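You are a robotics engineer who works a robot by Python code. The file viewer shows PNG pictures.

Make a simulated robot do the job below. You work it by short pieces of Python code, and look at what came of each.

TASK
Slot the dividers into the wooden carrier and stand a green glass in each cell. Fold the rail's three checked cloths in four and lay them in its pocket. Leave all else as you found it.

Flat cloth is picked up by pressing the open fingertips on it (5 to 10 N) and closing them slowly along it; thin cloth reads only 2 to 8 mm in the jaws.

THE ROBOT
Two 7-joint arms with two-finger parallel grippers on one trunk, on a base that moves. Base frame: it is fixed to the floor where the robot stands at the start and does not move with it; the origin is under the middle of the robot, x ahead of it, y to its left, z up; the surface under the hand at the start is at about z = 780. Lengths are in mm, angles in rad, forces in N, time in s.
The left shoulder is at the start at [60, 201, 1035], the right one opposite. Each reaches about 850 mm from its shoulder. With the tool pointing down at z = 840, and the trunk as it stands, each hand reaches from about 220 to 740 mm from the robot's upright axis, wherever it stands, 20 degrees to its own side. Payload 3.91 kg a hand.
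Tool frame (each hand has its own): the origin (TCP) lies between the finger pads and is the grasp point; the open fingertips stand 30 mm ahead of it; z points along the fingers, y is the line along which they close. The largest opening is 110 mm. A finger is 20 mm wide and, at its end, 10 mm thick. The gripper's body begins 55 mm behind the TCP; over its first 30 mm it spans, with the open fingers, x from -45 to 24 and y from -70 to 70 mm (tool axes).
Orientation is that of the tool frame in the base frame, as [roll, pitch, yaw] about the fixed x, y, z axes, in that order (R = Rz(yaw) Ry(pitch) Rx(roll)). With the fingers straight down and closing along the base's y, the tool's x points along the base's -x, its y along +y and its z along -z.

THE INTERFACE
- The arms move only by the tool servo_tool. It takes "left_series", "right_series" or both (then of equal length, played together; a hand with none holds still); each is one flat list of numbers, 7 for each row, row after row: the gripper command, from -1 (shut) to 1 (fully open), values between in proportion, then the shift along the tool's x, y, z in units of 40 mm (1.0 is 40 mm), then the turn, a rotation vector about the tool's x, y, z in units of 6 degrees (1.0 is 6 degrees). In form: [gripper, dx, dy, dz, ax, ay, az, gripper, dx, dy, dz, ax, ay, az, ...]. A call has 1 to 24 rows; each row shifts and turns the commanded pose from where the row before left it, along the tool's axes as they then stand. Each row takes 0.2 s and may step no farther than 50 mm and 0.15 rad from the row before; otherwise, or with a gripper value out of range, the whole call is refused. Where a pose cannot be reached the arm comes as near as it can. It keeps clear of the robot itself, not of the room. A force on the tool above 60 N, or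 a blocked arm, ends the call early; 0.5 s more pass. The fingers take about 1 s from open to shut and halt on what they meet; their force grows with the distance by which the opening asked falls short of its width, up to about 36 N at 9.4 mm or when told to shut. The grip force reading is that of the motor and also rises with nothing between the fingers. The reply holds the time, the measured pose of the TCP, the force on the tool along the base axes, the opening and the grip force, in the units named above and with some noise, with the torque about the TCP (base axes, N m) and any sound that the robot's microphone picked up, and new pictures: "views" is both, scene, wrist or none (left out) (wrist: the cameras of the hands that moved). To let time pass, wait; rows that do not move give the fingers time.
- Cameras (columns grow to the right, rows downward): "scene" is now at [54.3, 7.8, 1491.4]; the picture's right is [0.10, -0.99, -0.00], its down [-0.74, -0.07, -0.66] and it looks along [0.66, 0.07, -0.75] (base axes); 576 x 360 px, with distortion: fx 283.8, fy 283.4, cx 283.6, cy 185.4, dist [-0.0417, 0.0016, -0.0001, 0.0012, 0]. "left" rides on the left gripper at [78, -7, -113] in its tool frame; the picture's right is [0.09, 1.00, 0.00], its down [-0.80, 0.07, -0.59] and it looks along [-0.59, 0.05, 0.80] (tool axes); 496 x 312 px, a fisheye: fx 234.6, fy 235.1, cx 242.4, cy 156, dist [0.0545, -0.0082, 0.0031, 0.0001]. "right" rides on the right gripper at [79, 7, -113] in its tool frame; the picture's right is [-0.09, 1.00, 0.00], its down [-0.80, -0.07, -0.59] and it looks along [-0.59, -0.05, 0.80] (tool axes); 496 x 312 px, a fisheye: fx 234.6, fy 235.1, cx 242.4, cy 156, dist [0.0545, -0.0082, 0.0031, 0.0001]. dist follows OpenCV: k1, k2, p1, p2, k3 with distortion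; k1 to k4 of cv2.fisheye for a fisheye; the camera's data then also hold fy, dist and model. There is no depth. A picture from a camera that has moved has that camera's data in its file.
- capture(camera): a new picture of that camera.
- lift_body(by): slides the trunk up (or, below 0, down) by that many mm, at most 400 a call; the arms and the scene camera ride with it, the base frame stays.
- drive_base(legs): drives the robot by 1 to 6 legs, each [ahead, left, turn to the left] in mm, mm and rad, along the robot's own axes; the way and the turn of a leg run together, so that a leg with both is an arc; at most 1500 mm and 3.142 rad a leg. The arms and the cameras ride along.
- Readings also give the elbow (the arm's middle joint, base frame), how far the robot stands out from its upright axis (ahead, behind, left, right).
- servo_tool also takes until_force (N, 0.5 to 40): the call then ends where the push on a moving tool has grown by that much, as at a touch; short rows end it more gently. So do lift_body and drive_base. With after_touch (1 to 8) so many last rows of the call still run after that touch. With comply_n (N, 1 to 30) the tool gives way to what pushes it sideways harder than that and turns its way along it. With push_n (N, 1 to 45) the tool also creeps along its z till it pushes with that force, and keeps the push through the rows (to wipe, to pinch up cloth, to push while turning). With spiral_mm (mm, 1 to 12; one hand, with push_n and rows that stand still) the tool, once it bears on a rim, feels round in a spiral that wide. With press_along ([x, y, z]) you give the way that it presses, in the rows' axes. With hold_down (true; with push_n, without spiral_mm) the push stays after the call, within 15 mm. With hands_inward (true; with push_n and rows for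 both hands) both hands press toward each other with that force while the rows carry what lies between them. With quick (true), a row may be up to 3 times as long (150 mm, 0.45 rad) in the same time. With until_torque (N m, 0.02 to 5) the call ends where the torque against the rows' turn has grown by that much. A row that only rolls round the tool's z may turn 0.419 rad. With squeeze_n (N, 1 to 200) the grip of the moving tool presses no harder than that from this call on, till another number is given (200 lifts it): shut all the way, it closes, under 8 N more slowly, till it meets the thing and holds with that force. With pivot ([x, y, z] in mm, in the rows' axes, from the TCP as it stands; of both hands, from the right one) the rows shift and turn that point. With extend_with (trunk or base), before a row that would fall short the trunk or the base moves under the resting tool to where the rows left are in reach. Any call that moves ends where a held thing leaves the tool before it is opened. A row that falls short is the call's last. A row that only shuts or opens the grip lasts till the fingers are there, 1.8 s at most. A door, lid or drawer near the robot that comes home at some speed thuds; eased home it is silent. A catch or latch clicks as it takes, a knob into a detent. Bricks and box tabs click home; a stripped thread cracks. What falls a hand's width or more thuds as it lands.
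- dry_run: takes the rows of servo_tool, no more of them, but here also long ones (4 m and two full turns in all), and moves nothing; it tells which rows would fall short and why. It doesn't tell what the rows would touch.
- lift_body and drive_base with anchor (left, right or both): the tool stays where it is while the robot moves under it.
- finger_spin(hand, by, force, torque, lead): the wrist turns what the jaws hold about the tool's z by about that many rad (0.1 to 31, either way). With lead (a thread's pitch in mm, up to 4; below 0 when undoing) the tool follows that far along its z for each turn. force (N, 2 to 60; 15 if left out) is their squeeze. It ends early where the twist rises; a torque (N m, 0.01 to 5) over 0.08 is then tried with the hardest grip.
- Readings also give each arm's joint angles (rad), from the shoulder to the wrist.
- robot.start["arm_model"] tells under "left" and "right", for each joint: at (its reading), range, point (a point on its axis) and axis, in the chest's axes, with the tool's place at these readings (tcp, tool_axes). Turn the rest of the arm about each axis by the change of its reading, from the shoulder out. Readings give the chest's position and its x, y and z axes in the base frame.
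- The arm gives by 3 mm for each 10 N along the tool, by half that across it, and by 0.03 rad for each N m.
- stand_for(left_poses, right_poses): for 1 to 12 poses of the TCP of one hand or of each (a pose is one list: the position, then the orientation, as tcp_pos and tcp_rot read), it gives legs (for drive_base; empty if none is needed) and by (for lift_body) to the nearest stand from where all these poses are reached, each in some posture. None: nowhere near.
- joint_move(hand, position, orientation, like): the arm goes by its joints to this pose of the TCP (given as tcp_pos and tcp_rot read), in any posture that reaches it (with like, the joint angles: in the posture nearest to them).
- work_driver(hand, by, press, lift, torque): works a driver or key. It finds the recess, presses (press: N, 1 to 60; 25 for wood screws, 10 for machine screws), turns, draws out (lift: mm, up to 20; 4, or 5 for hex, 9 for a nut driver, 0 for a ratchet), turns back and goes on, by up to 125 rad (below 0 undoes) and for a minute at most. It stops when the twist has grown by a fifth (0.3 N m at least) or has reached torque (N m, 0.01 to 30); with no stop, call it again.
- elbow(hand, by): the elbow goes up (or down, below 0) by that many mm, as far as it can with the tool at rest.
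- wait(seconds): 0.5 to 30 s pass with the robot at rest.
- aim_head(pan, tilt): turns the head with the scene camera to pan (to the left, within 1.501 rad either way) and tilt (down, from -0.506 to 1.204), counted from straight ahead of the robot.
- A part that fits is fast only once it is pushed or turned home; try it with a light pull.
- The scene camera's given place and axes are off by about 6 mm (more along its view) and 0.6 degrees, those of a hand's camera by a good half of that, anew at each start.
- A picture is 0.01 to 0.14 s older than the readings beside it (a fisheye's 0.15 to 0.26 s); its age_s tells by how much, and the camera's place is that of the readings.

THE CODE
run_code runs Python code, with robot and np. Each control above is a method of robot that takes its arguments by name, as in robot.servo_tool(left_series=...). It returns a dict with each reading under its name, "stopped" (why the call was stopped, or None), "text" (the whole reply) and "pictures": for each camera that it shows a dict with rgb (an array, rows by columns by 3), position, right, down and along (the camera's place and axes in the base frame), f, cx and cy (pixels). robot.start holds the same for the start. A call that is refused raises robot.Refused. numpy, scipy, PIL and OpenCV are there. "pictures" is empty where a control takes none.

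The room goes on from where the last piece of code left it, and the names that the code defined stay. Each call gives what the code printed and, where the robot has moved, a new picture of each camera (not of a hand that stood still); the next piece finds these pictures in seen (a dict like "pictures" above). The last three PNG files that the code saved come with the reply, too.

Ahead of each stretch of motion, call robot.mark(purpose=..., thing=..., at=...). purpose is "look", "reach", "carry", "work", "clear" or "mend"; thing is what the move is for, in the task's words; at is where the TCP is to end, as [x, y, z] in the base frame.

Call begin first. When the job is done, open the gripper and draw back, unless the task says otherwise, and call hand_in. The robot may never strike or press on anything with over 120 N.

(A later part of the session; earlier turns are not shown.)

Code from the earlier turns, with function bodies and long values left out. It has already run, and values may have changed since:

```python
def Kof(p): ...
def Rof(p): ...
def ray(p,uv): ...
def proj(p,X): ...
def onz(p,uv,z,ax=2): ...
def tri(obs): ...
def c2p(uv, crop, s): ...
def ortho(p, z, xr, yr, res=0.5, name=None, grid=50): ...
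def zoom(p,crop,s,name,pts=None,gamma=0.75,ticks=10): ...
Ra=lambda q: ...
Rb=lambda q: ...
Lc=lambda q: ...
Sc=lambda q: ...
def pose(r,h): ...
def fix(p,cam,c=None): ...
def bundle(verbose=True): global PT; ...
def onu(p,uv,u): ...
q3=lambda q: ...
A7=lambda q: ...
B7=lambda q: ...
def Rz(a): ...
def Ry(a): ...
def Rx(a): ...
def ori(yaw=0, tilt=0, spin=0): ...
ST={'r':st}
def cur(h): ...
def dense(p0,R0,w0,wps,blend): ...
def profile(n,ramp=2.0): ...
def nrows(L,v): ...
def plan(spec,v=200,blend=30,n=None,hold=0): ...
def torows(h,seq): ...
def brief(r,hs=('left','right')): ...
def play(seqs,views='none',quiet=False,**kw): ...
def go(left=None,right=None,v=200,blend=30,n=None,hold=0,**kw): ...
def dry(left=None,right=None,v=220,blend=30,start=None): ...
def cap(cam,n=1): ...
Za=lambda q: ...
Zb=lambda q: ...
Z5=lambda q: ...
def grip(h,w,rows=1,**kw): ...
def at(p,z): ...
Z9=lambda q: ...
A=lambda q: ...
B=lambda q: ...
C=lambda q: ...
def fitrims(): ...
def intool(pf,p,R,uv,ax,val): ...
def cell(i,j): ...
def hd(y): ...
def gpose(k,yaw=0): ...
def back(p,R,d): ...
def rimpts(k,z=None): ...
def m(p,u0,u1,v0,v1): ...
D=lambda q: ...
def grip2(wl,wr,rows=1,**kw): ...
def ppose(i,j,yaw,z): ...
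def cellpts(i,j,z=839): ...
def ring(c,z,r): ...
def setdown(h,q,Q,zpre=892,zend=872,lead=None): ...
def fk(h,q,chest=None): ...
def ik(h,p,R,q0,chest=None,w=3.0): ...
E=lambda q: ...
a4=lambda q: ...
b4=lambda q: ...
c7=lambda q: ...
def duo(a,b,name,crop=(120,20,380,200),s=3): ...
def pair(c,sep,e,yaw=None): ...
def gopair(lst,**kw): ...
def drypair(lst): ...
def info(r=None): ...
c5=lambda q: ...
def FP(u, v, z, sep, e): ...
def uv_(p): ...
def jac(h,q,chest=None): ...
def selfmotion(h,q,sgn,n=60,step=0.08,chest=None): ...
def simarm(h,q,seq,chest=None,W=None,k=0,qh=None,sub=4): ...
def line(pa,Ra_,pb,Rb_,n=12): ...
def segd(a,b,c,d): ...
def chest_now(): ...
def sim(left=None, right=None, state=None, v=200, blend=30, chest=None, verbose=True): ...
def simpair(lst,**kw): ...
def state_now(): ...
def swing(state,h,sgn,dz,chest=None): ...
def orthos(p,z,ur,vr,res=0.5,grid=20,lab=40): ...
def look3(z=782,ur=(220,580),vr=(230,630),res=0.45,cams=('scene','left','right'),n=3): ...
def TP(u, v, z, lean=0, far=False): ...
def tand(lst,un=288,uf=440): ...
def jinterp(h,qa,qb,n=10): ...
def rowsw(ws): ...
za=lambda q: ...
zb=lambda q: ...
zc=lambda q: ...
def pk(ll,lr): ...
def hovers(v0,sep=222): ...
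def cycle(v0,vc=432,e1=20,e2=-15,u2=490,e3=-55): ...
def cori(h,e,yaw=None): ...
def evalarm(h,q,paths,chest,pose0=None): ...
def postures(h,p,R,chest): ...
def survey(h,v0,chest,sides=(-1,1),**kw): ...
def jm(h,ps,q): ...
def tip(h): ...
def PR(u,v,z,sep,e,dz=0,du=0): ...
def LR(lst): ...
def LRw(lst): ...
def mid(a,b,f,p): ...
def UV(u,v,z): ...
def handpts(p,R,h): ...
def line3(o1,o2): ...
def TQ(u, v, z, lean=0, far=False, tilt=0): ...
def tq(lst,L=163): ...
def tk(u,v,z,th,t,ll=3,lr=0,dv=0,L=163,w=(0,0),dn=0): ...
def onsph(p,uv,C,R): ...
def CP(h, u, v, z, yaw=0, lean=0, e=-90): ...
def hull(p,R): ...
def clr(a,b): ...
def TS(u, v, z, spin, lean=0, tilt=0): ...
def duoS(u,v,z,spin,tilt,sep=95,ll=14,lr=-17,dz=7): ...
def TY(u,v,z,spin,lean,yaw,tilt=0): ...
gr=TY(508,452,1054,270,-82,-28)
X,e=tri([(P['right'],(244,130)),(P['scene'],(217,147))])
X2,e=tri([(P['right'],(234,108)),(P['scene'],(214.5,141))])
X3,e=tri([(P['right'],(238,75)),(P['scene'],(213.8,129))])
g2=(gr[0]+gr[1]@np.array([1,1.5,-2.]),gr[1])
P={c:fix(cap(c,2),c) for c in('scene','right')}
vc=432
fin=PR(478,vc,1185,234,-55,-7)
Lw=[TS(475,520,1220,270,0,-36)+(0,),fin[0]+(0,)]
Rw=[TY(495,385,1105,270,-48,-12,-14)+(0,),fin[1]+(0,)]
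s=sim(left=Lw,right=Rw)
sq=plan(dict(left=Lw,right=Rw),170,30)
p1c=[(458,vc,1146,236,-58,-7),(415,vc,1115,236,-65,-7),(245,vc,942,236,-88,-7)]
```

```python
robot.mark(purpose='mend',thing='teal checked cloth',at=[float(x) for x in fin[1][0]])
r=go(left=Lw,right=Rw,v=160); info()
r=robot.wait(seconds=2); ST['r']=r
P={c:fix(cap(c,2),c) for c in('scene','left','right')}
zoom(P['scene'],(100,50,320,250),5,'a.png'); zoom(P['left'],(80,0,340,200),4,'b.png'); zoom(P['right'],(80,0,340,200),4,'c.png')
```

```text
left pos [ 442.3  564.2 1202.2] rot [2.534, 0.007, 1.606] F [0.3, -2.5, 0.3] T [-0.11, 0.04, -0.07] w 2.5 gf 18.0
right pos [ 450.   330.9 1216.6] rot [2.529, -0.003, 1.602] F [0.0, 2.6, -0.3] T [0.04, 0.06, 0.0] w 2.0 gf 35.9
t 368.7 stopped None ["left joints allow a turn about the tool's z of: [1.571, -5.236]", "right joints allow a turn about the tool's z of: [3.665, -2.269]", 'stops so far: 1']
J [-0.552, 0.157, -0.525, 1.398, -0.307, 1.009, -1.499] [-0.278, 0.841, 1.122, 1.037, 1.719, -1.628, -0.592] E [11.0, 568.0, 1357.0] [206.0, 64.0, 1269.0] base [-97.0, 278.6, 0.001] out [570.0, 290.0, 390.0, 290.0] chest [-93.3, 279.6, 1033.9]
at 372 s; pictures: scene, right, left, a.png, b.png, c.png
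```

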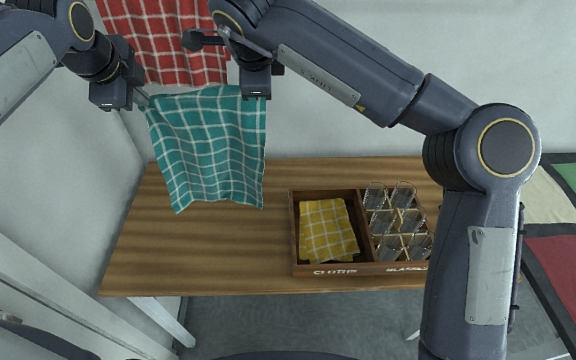

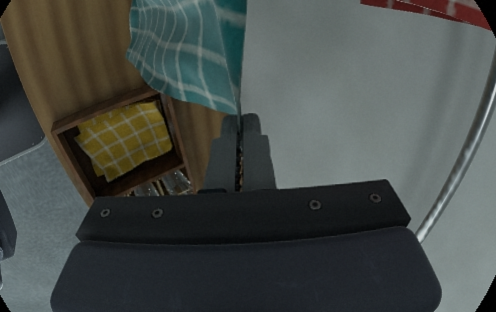

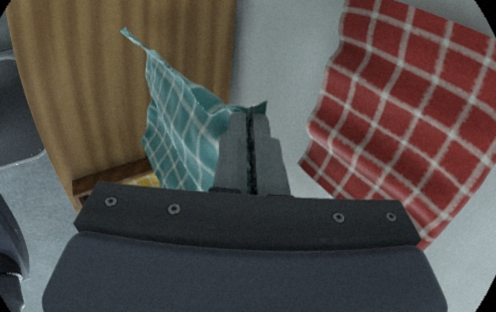

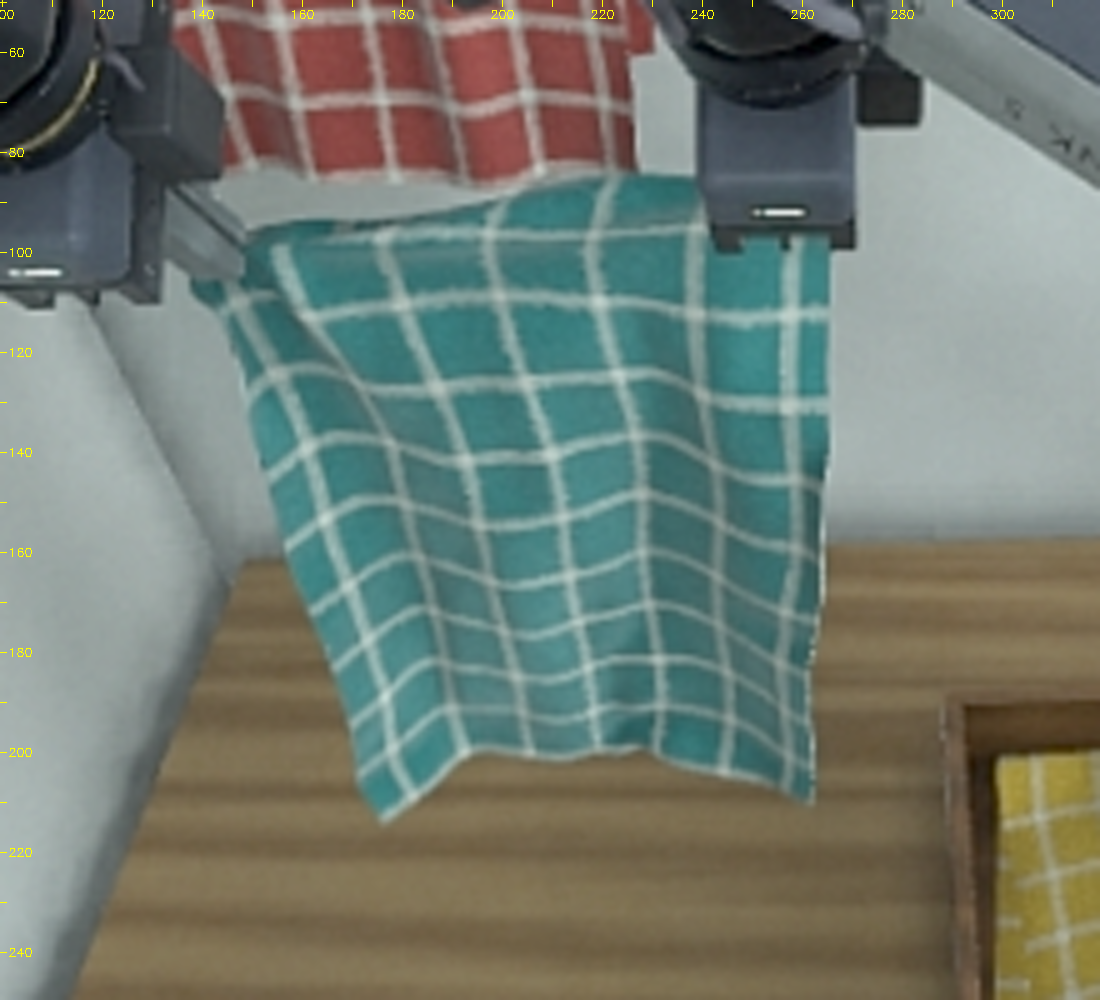

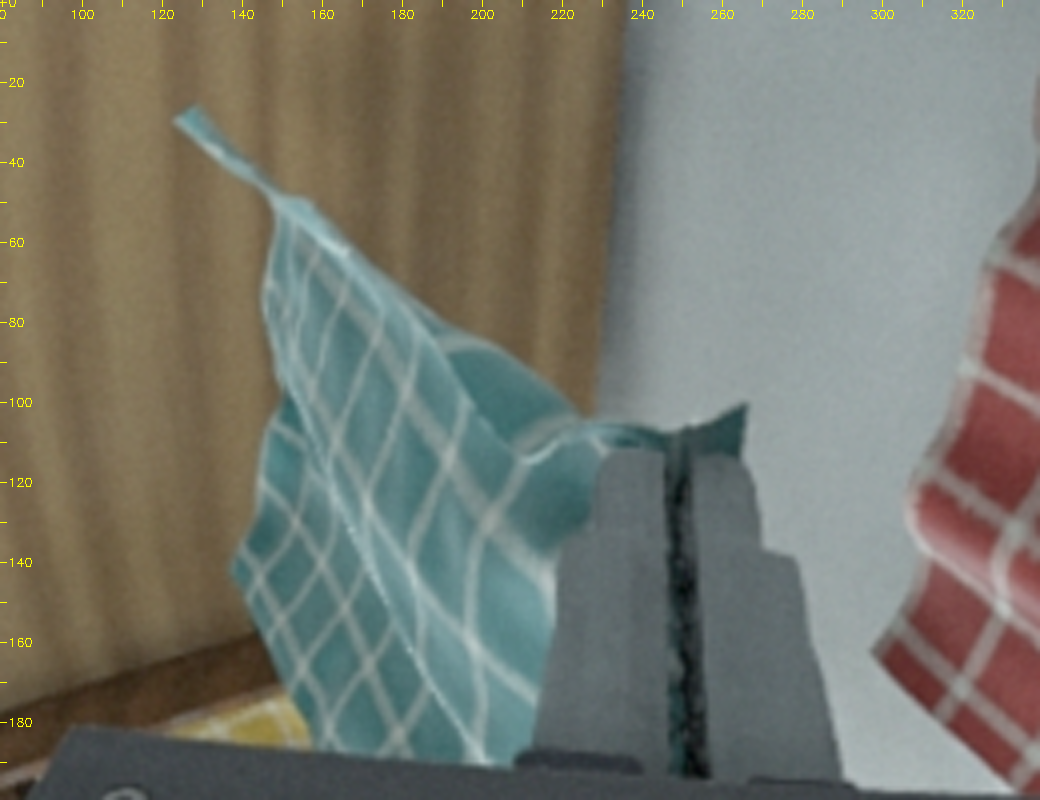

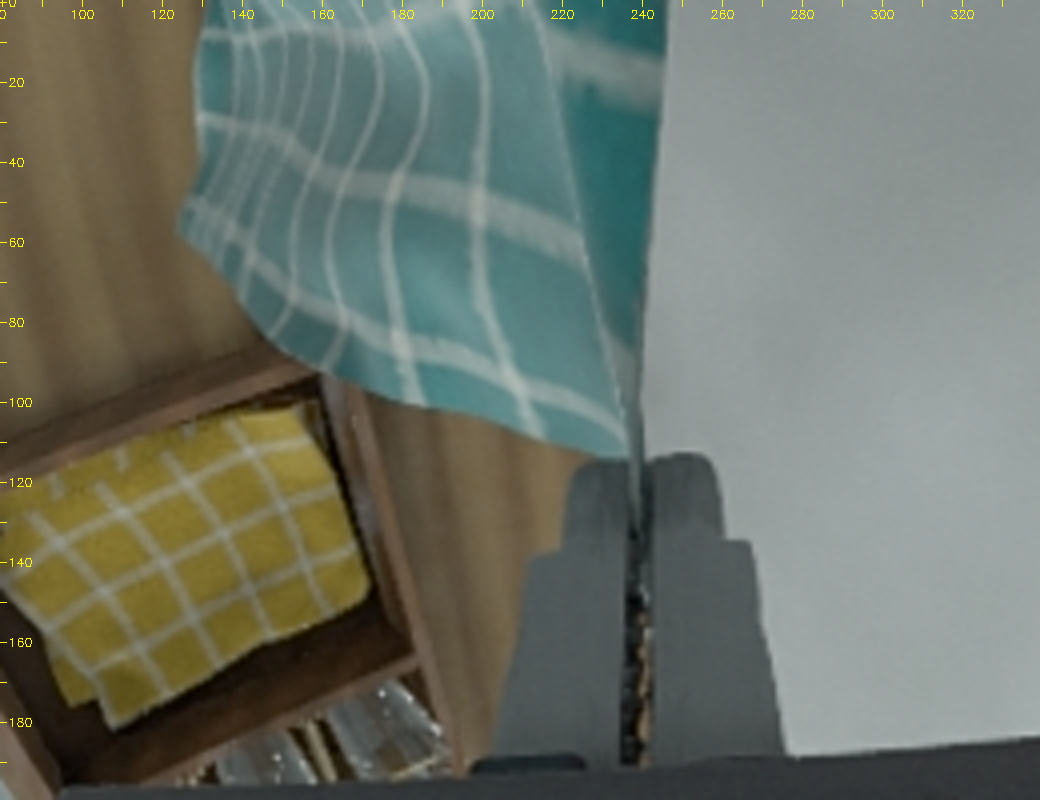

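```python
for nm,c,a,b in [('L','left',(176,214),(124,29.5)),('R','right',(262,210.5),(124,57))]:
    X,e=tri([(P['scene'],a),(P[c],b)]); print(nm,np.round(uv_(X)),e)
for a in [(192,199.5),(218,199.5),(231,199.5),(245,205)]: print(np.round(uv_(onz(P['scene'],a,820))))
print(np.round(uv_(tip('left'))),np.round(uv_(tip('right'))))
```

```text
L [452. 577. 829.] [0.34, 0.51]
R [459. 335. 824.] [0.67, 0.96]
[511. 544. 820.]
[508. 466. 820.]
[506. 427. 820.]
[484. 384. 820.]
[ 478.  549. 1178.] [ 478.  315. 1192.]
at 372 s; pictures: none, as the robot has not moved
```

```python
vc=430
p1c=[(515,vc,1165,230,-56,-7),(505,vc,1138,229,-58,-7),(440,vc,1116,229,-63,-7),(400,vc,1092,229,-67,-7),(238,vc,942,229,-88,-7)]
s4=sim(**LR(p1c)); d=dry(**LR(p1c))
robot.mark(purpose='work',thing='teal checked cloth',at=[float(x) for x in PR(*p1c[-1])[0][0]])
if 'every row' in d['text']: r=go(**LR(p1c),v=110,blend=15); info()
P=look3()
```

```text
l q [-0.53, -0.03, -0.6, 2.23, -0.46, 0.93, -1.34] minmargin 0.43 j4 E [-42.0, 602.0, 1349.0] Ey[551,603] Ezmin 1348 Exmax 49 W [209.0, 552.0, 1171.0] dqmax 0.12 err 2
  r q [-0.02, 0.95, 1.22, 1.88, 2.11, -1.46, 0.04] minmargin 0.38 j6 E [239.0, 14.0, 1221.0] Ey[12,75] Ezmin 1220 Exmax 238 W [217.0, 323.0, 1185.0] dqmax 0.13 err 2
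  arms apart 228, rows 12
every row is in reach
left pos [218.1 554.2 963.8] rot [3.098, -0.002, 1.606] F [0.4, -2.0, 0.3] T [-0.07, 0.02, 0.0] w 2.5 gf 18.1
right pos [226.  321.9 978.2] rot [3.103, 0.0, 1.609] F [-0.2, 1.8, -0.3] T [0.08, -0.06, -0.01] w 2.0 gf 36.4
t 376.6 stopped None ["left joints allow a turn about the tool's z of: [1.571, -4.363]", "right joints allow a turn about the tool's z of: [3.491, -3.142]", 'stops so far: 1']
J [-0.536, -0.031, -0.621, 2.232, -0.469, 0.913, -1.339] [-0.007, 0.963, 1.234, 1.888, 2.096, -1.468, 0.044] E [-43.0, 601.0, 1349.0] [241.0, 11.0, 1216.0] base [-97.0, 278.6, 0.001] out [410.0, 290.0, 390.0, 320.0] chest [-93.7, 279.5, 1033.7]
at 377 s; pictures: scene, right, left, a.png, b.png, c.png
```

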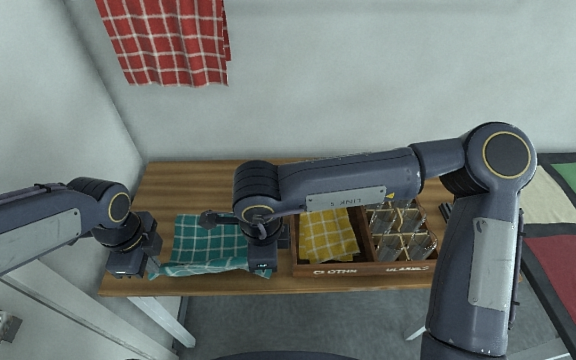

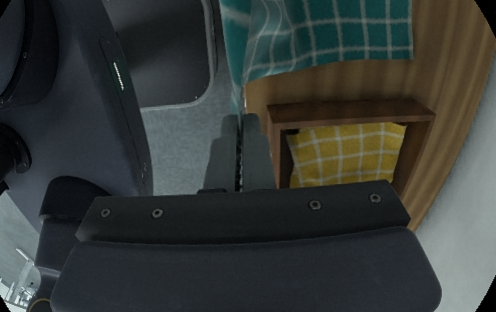

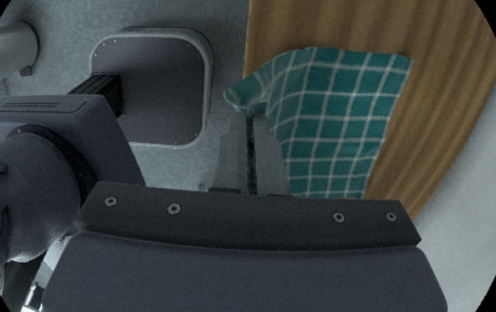

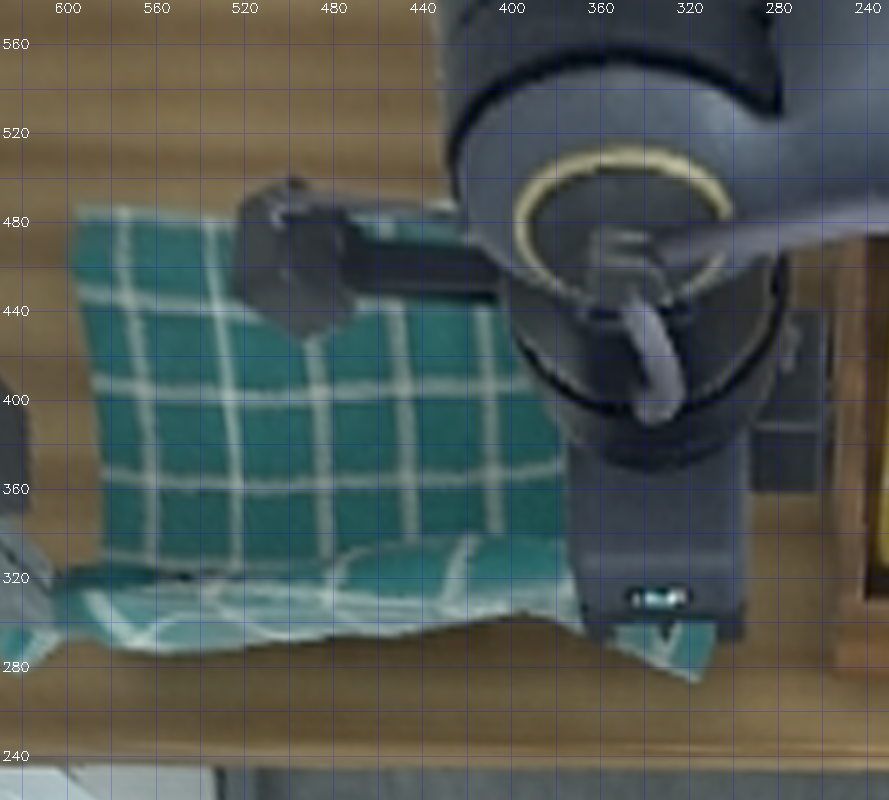

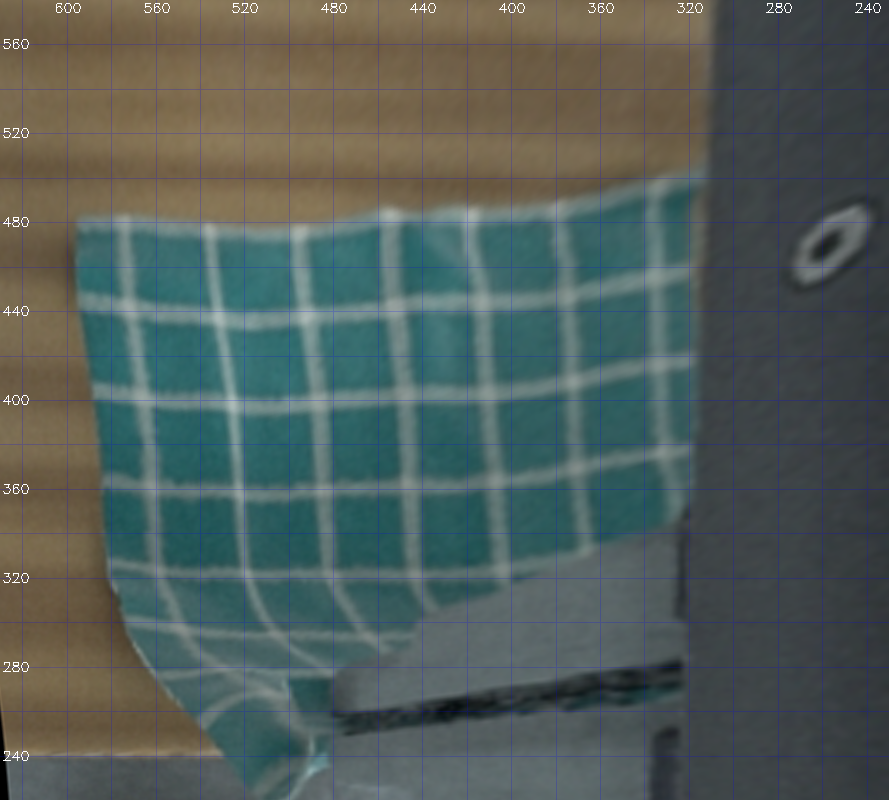

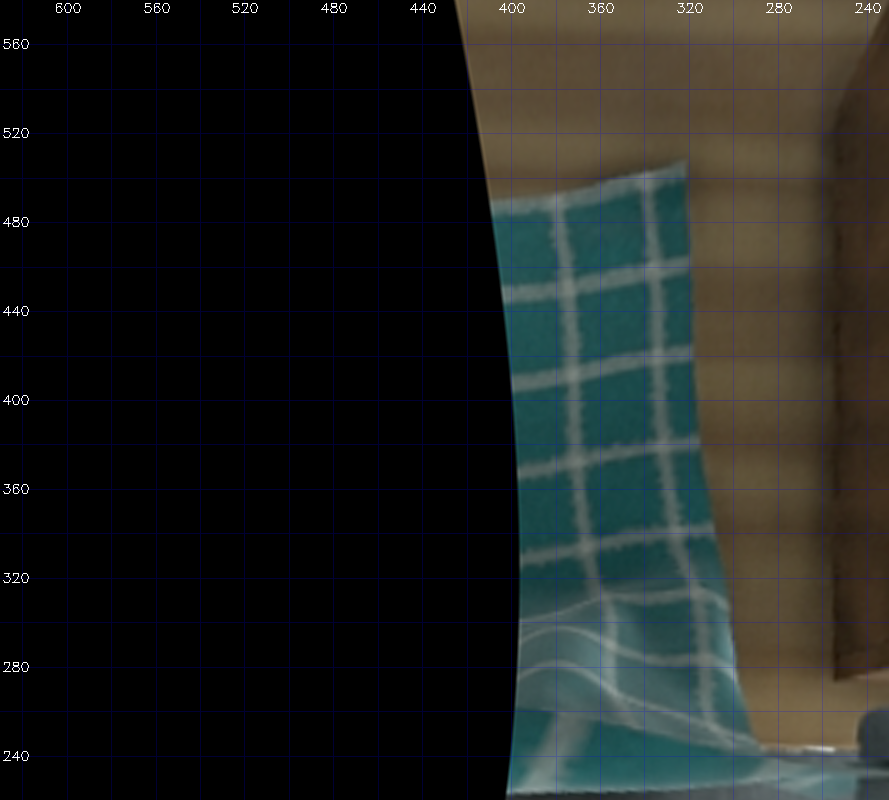

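```python
Lw=[CP('left',275,547,934,2,0,-94)+(0,),CP('left',355,554,876,4,0,-99)+(0,),CP('left',414,561,820,4.7,0,-102)+(0,),CP('left',437,563.5,795,4.7,0,-102)+(0,)]
Rw=[CP('right',288,319.5,946,2,0,-95)+(0,),CP('right',378,327.5,884,4,0,-102)+(0,),CP('right',442,335,823,4.7,0,-106)+(0,),CP('right',466,337.5,797,4.7,0,-108)+(0,)]
s=sim(left=Lw,right=Rw); d=dry(left=Lw,right=Rw)
sq=plan(dict(left=Lw,right=Rw),110,30); print([int(np.linalg.norm(a[0]+30*a[1][:,2]-b[0]-30*b[1][:,2])) for a,b in zip(sq['left'],sq['right'])])
robot.mark(purpose='work',thing='teal checked cloth',at=[float(x) for x in Lw[-1][0]])
if 'every row' in d['text']: r=go(left=Lw,right=Rw,v=110); info()
P=look3()
```

```text
l q [-0.08, 0.93, -0.49, 1.34, 0.03, 1.06, -1.68] minmargin 0.48 j4 E [236.0, 528.0, 1231.0] Ey[526,590] Ezmin 1230 Exmax 236 W [464.0, 584.0, 1025.0] dqmax 0.15 err 2
  r q [-0.24, 1.61, 0.99, 0.51, 1.99, -1.74, -0.95] minmargin 0.26 j6 E [292.0, 156.0, 1048.0] Ey[13,155] Ezmin 1047 Exmax 297 W [525.0, 362.0, 1021.0] dqmax 0.21 err 2
  arms apart 227, rows 10
every row is in reach
[232, 230, 229, 228, 228, 228, 228, 228, 227, 227, 227, 227, 227, 227, 227, 227]
left pos [423.7 578.8 824.5] rot [-2.927, -0.003, 1.686] F [0.1, -0.4, 0.2] T [0.01, -0.01, 0.0] w 2.5 gf 18.3
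right pos [463.2 353.3 825.3] rot [-2.826, 0.0, 1.686] F [-0.3, 0.3, -0.1] T [0.0, -0.08, -0.01] w 2.0 gf 36.4
t 380.8 stopped None ["left joints allow a turn about the tool's z of: [1.745, -5.236]", "right joints allow a turn about the tool's z of: [4.014, -1.92]", 'stops so far: 1']
J [-0.098, 0.935, -0.515, 1.344, 0.049, 1.063, -1.691] [-0.229, 1.604, 0.969, 0.532, 2.004, -1.735, -0.944] E [237.0, 522.0, 1232.0] [293.0, 151.0, 1050.0] base [-97.0, 278.6, 0.001] out [680.0, 290.0, 410.0, 290.0] chest [-92.3, 279.7, 1034.4]
at 381 s; pictures: scene, right, left, a.png, b.png, c.png
```

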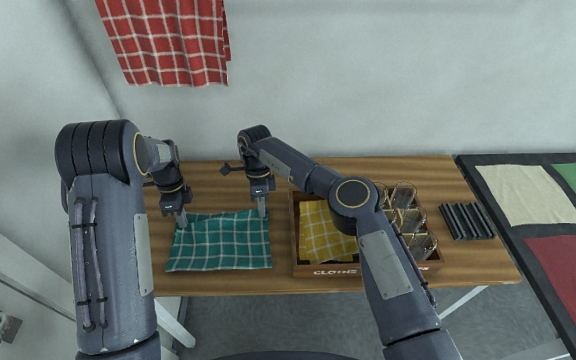

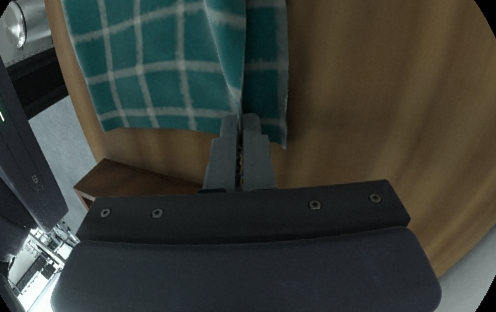

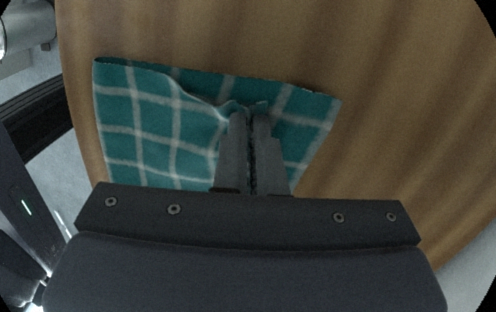

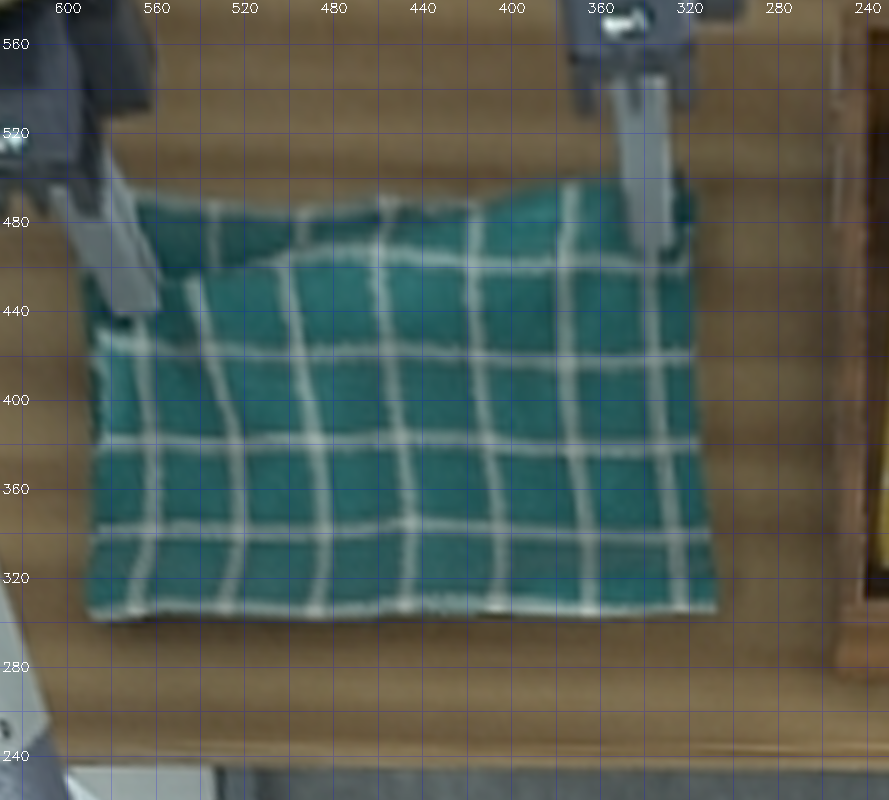

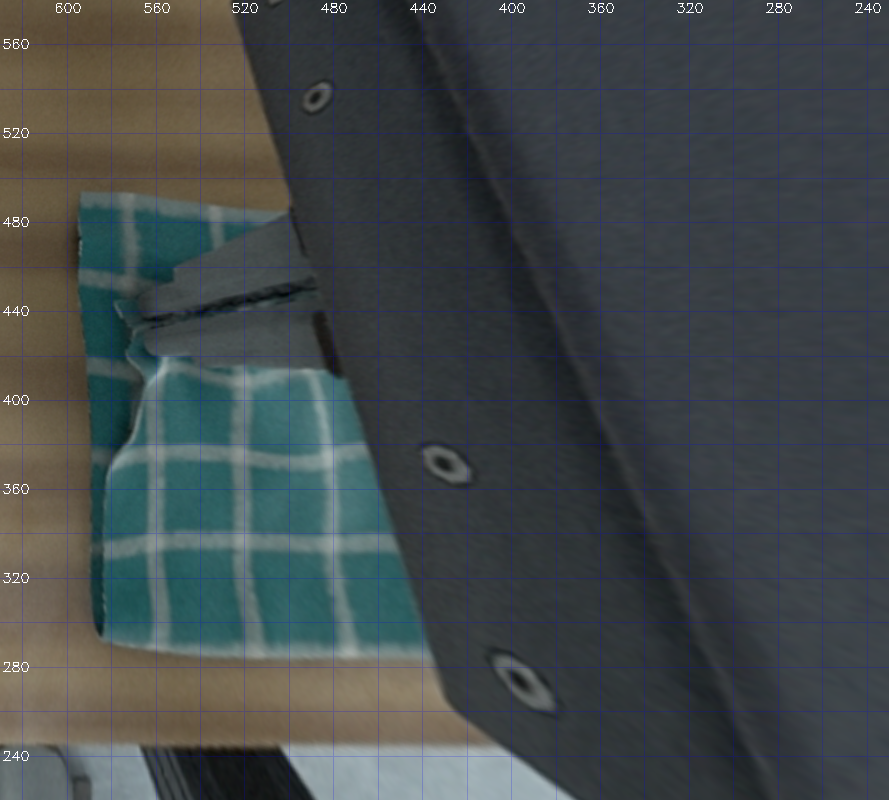

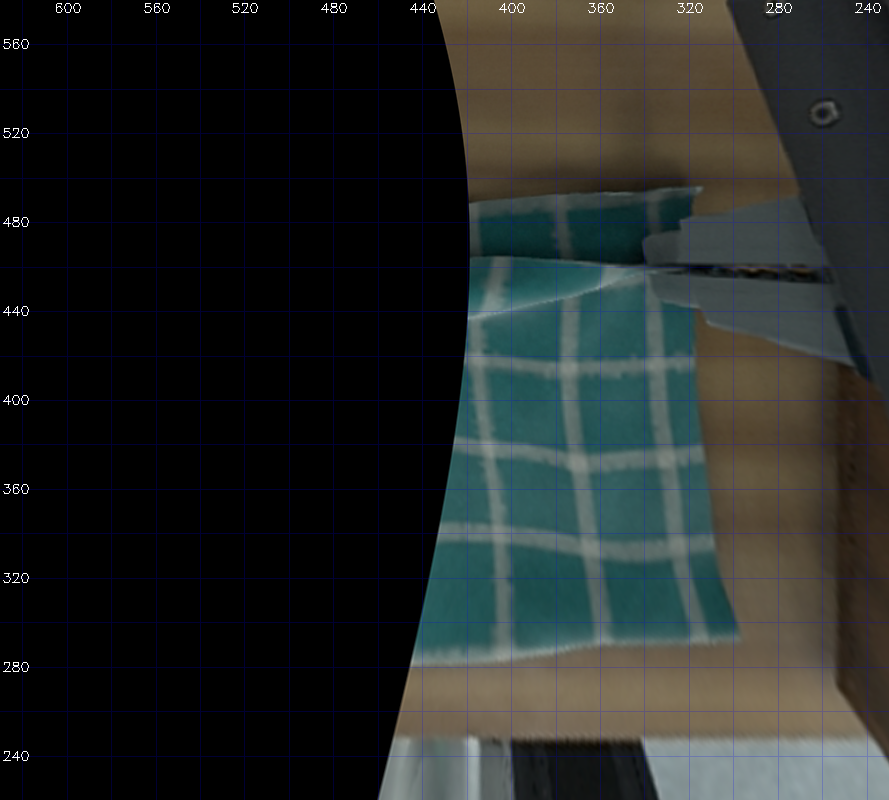

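```python
Lw=[CP('left',378,561,858,3,0,-98)+(0,),CP('left',404,564,818,3,0,-100)+(0,),CP('left',421,565,794,3,0,-100)+(0,)]
Rw=[CP('right',403,333,864,3,0,-103)+(0,),CP('right',430,336,822,3,0,-106)+(0,),CP('right',447,337.5,797,3,0,-108)+(0,)]
d=dry(left=Lw,right=Rw)
robot.mark(purpose='work',thing='teal checked cloth',at=[float(x) for x in Lw[-1][0]])
if 'every row' in d['text']: r=go(left=Lw,right=Rw,v=90,blend=8); info()
P=look3()
```

```text
every row is in reach
left pos [407.1 579.3 824. ] rot [-2.965, 0.0, 1.656] F [-0.2, -0.7, 3.0] T [0.02, 0.0, -0.01] w 2.5 gf 17.9
right pos [444.2 353.4 825.5] rot [-2.827, -0.002, 1.66] F [-0.1, 0.1, -0.1] T [0.04, -0.07, 0.0] w 2.0 gf 35.5
t 383.5 stopped None ["left joints allow a turn about the tool's z of: [1.745, -5.411]", "right joints allow a turn about the tool's z of: [4.014, -2.094]", 'stops so far: 1']
J [-0.113, 0.881, -0.517, 1.457, 0.031, 0.965, -1.721] [-0.168, 1.56, 0.974, 0.71, 2.019, -1.686, -0.822] E [225.0, 524.0, 1247.0] [297.0, 127.0, 1057.0] base [-97.0, 278.6, 0.001] out [660.0, 290.0, 410.0, 290.0] chest [-92.5, 279.6, 1034.3]
at 384 s; pictures: scene, right, left, a.png, b.png, c.png
```

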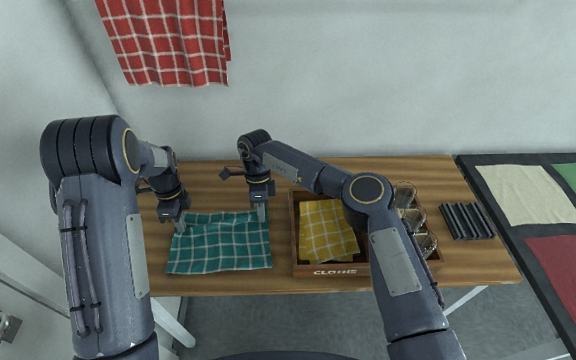

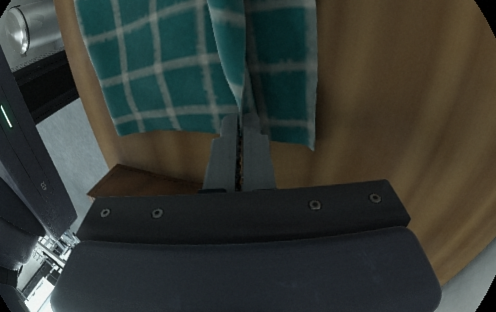

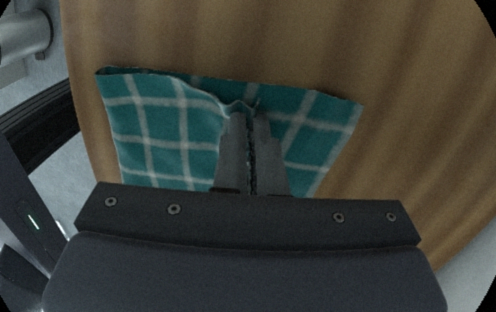

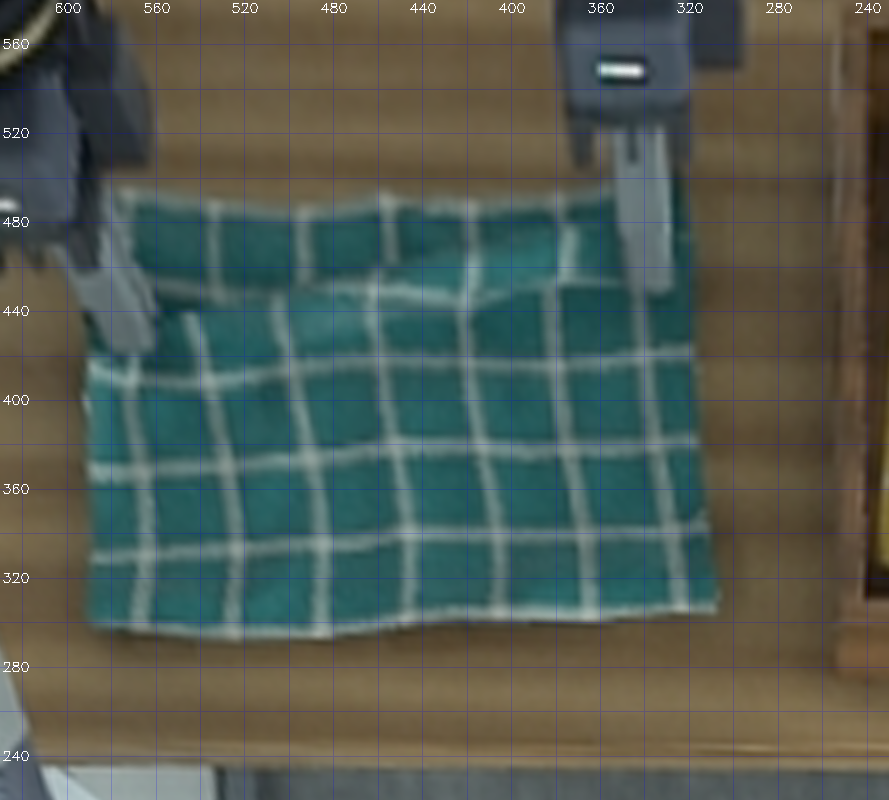

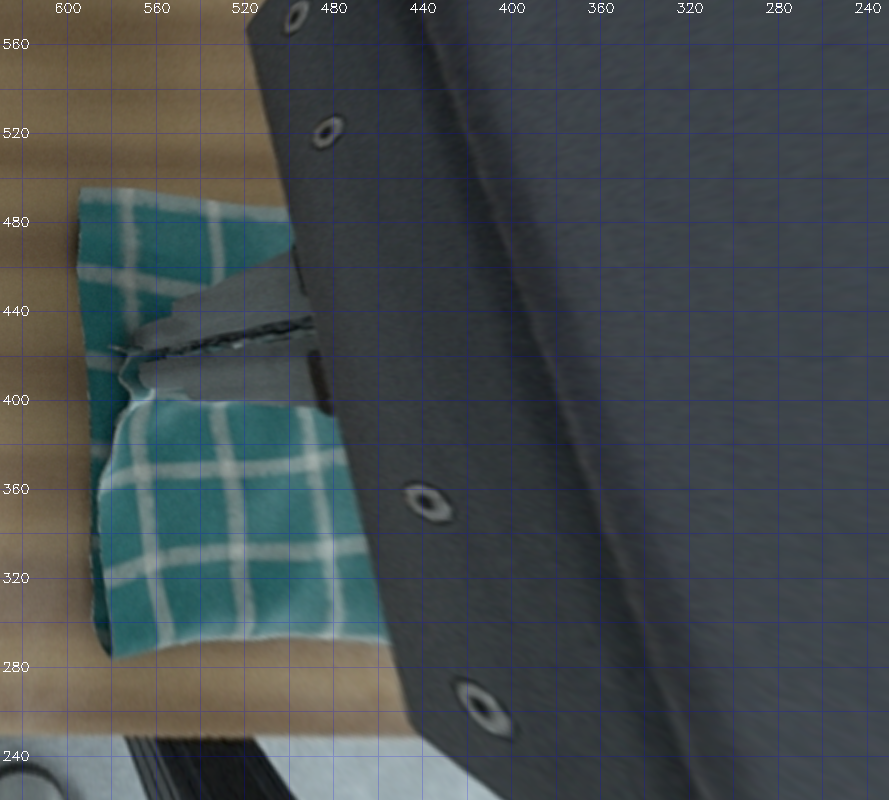

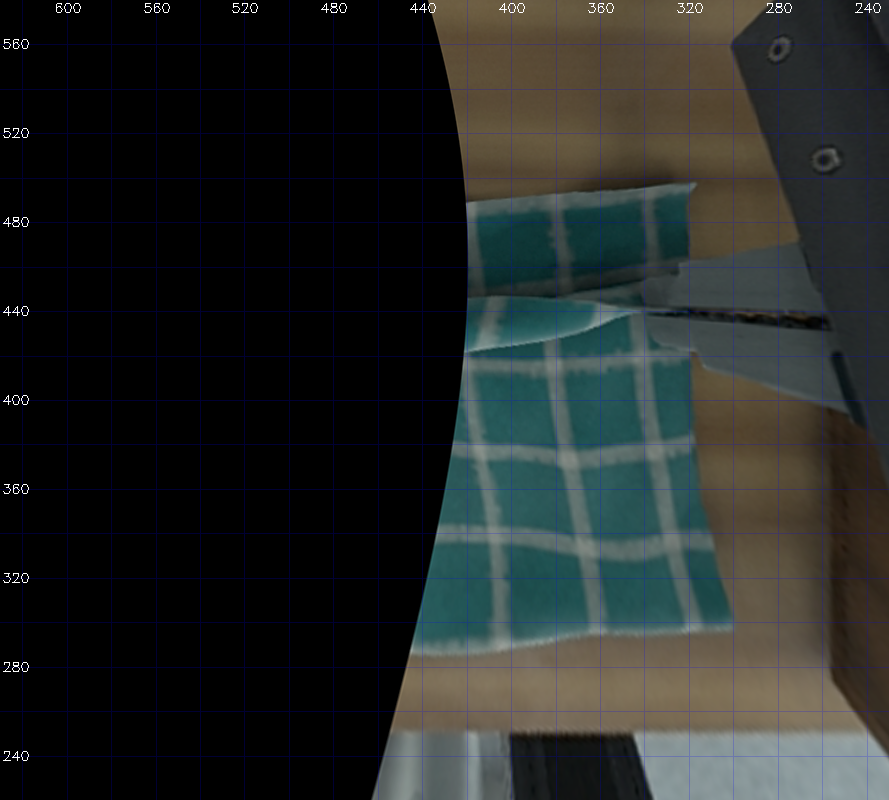

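```python
Lw=[CP('left',365,557,880,3,0,-97)+(0,),CP('left',268,547,940,2,0,-92)+(0,)]
Rw=[CP('right',388,333,888,3,0,-100)+(0,),CP('right',280,324,952,2,0,-93)+(0,)]
L2=[CP('left',345,552,874,3,0,-98)+(0,),CP('left',400,559,820,3,0,-100)+(0,),CP('left',422,562,799,3,0,-100)+(0,)]
R2=[CP('right',368,332,882,3,0,-101)+(0,),CP('right',428,338,823,3,0,-105)+(0,),CP('right',451,340.5,798,3,0,-108)+(0,)]
s=sim(left=Lw,right=Rw); sim(left=L2,right=R2,state=s); d=dry(left=Lw+L2,right=Rw+R2)
robot.mark(purpose='work',thing='teal checked cloth',at=[float(x) for x in L2[-1][0]])
if 'every row' in d['text']:
    r=go(left=Lw,right=Rw,v=130); r=go(left=L2,right=R2,v=110); info()
P=look3()
```

```text
l q [-0.57, 0.12, -0.7, 2.08, -0.33, 0.99, -1.43] minmargin 0.58 j4 E [2.0, 575.0, 1357.0] Ey[525,575] Ezmin 1257 Exmax 216 W [256.0, 557.0, 1176.0] dqmax 0.14 err 2
  r q [-0.02, 1.03, 1.18, 1.68, 2.14, -1.54, -0.15] minmargin 0.34 j6 E [254.0, 24.0, 1201.0] Ey[23,115] Ezmin 1068 Exmax 299 W [280.0, 334.0, 1188.0] dqmax 0.18 err 2
  arms apart 224, rows 8
  l q [-0.13, 0.88, -0.53, 1.46, 0.04, 0.98, -1.72] minmargin 0.61 j4 E [225.0, 523.0, 1248.0] Ey[522,564] Ezmin 1248 Exmax 225 W [442.0, 581.0, 1032.0] dqmax 0.14 err 2
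  r q [-0.19, 1.57, 0.97, 0.66, 2.02, -1.7, -0.84] minmargin 0.31 j6 E [297.0, 137.0, 1056.0] Ey[26,136] Ezmin 1055 Exmax 298 W [511.0, 362.0, 1023.0] dqmax 0.19 err 2
  arms apart 222, rows 8
every row is in reach
left pos [249.3 556.3 968.7] rot [-3.11, 0.005, 1.637] F [0.3, 0.1, -0.1] T [-0.02, 0.04, 0.0] w 2.5 gf 17.8
right pos [270.8 333.7 982. ] rot [-3.082, 0.007, 1.641] F [0.0, 0.1, -0.6] T [-0.01, 0.05, 0.0] w 2.0 gf 36.3
t 386.3 stopped None ["left joints allow a turn about the tool's z of: [1.571, -5.76]", "right joints allow a turn about the tool's z of: [3.665, -2.967]", 'stops so far: 1']
left pos [407.7 577.2 828.3] rot [-2.965, -0.005, 1.658] F [0.1, -0.3, 0.2] T [0.03, 0.0, 0.0] w 2.5 gf 17.0
right pos [448.8 357.1 827.7] rot [-2.836, -0.005, 1.653] F [-0.3, 0.1, -0.1] T [0.02, -0.09, 0.01] w 2.0 gf 36.2
t 389.5 stopped None ["left joints allow a turn about the tool's z of: [1.745, -5.411]", "right joints allow a turn about the tool's z of: [4.014, -2.094]", 'stops so far: 1']
J [-0.129, 0.876, -0.525, 1.459, 0.031, 0.972, -1.712] [-0.183, 1.567, 0.981, 0.677, 2.014, -1.689, -0.829] E [223.0, 522.0, 1249.0] [296.0, 133.0, 1056.0] base [-97.0, 278.6, 0.001] out [670.0, 290.0, 400.0, 290.0] chest [-92.4, 279.7, 1033.8]
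at 389 s; pictures: scene, right, left, a.png, b.png, c.png
```

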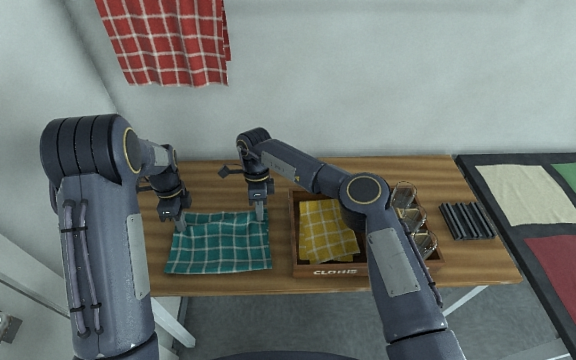

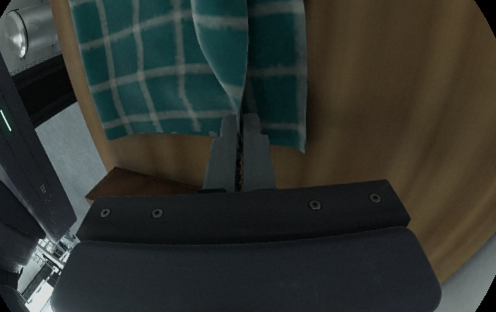

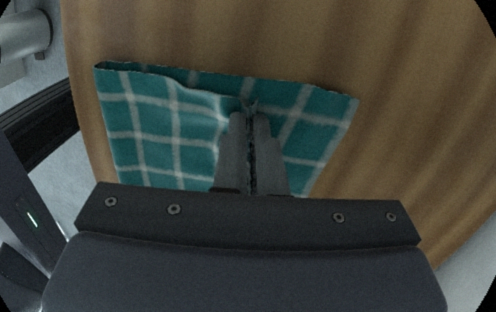

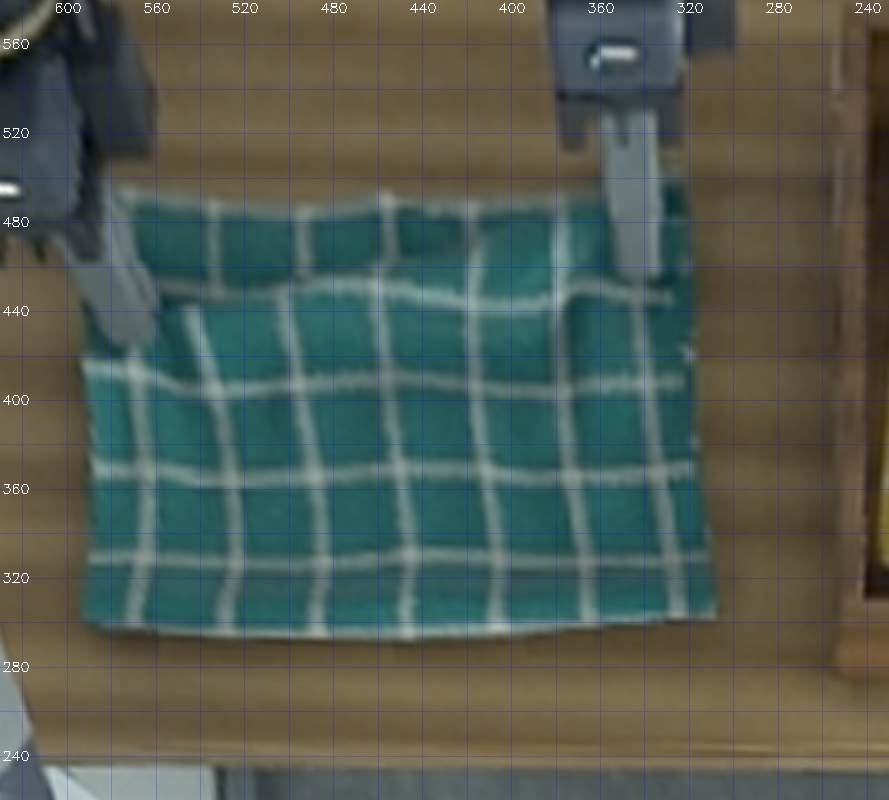

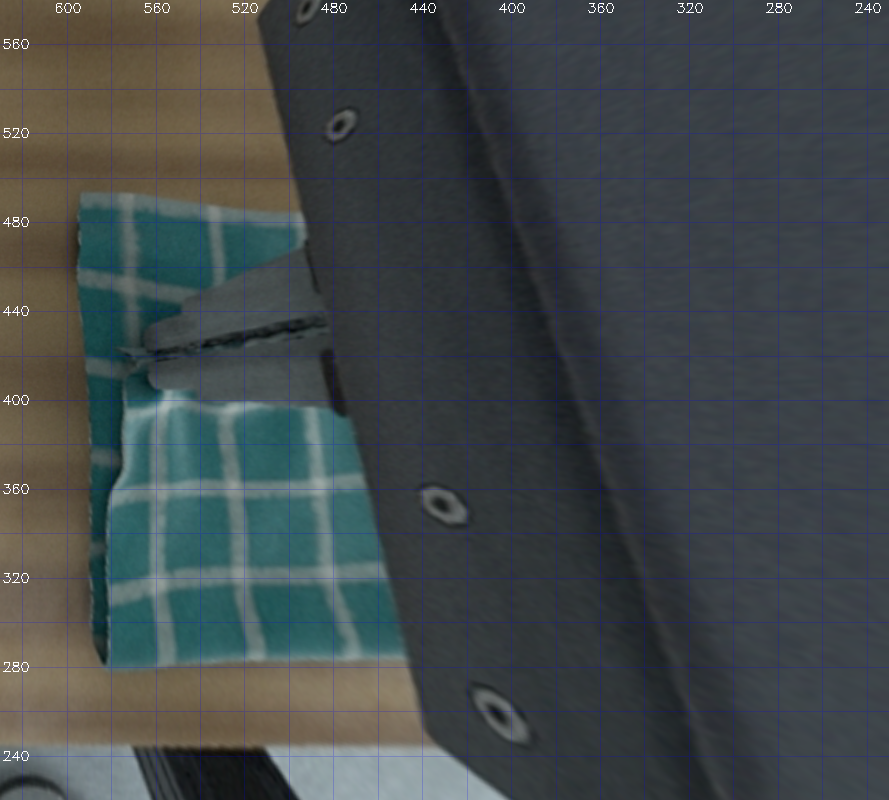

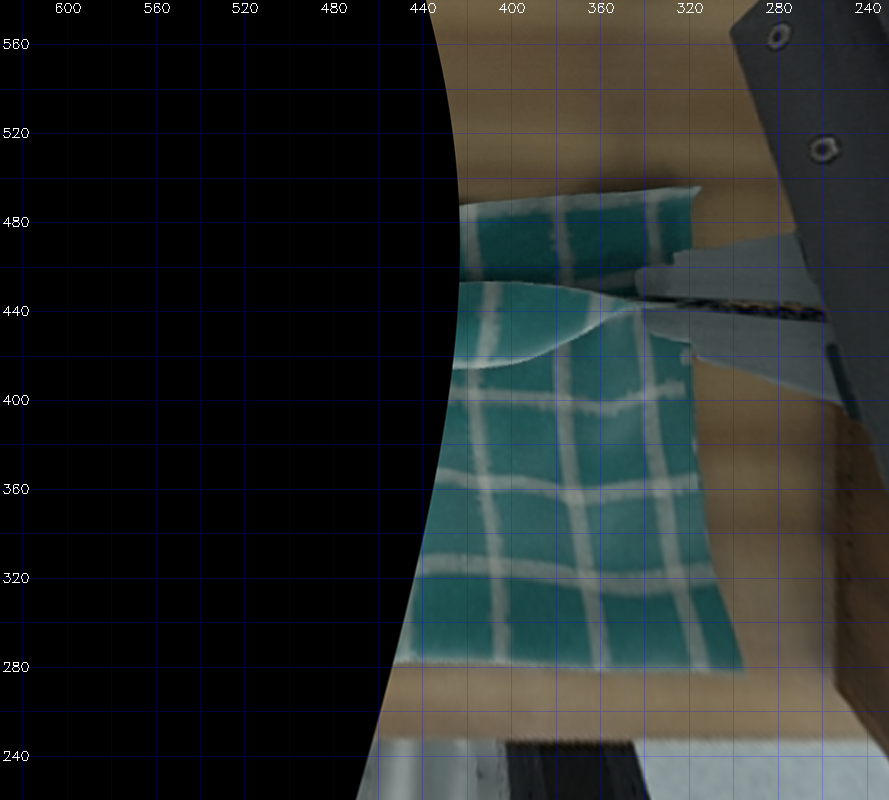

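```python
Lw=[CP('left',430,565,796,3,0,-98)+(24,),CP('left',488,572,795,3,0,-94)+(24,),CP('left',485,572,850,3,0,-90)+(24,)]
Rw=[CP('right',457,340,797,3,0,-104)+(22,),CP('right',494,340,797,3,0,-96)+(22,),CP('right',490,340,850,3,0,-90)+(22,)]
sim(left=Lw,right=Rw); d=dry(left=Lw,right=Rw)
robot.mark(purpose='clear',thing='teal checked cloth',at=[float(x) for x in Lw[-1][0]])
if 'every row' in d['text']:
    r=grip2(24,22); r=go(left=Lw,right=Rw,v=90,blend=10); info()
P=look3(ur=(240,540),vr=(280,620),res=0.35)
```

```text
l q [-0.13, 0.82, -0.52, 1.33, 0.04, 0.98, -1.72] minmargin 1.03 j6 E [213.0, 528.0, 1261.0] Ey[525,527] Ezmin 1231 Exmax 237 W [464.0, 588.0, 1086.0] dqmax 0.12 err 1
  r q [-0.15, 1.4, 0.96, 0.9, 1.9, -1.51, -0.71] minmargin 0.36 j6 E [294.0, 105.0, 1106.0] Ey[104,128] Ezmin 1059 Exmax 298 W [477.0, 357.0, 1086.0] dqmax 0.08 err 2
  arms apart 226, rows 5
every row is in reach
left pos [408.4 577.4 828.4] rot [-2.965, -0.005, 1.658] F [0.1, -0.2, 0.1] T [0.03, 0.01, -0.02] w 23.5 gf 0.0
right pos [449.1 356.7 827.9] rot [-2.836, -0.005, 1.653] F [0.0, -0.1, -0.2] T [0.03, -0.01, -0.01] w 21.8 gf 0.0
t 390.2 stopped None ["left joints allow a turn about the tool's z of: [1.745, -5.411]", "right joints allow a turn about the tool's z of: [4.014, -2.094]", 'stops so far: 1']
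left pos [465.2 588.6 880.2] rot [-3.141, 0.003, 1.658] F [0.2, 0.2, 0.1] T [-0.03, 0.02, -0.02] w 23.5 gf 0.0
right pos [478.2 356.7 880. ] rot [-3.14, 0.005, 1.66] F [0.0, -0.2, -0.1] T [0.03, -0.01, 0.0] w 21.8 gf 0.0
t 392.4 stopped None ["left joints allow a turn about the tool's z of: [1.745, -5.236]", "right joints allow a turn about the tool's z of: [3.84, -2.269]", 'stops so far: 1']
J [-0.133, 0.82, -0.522, 1.333, 0.044, 0.974, -1.728] [-0.159, 1.4, 0.958, 0.897, 1.895, -1.511, -0.717] E [211.0, 527.0, 1262.0] [293.1, 105.0, 1106.0] base [-97.0, 278.7, 0.001] out [630.0, 290.0, 420.0, 290.0] chest [-92.4, 279.6, 1033.9]
at 392 s; pictures: scene, right, left, a.png, b.png, c.png
```

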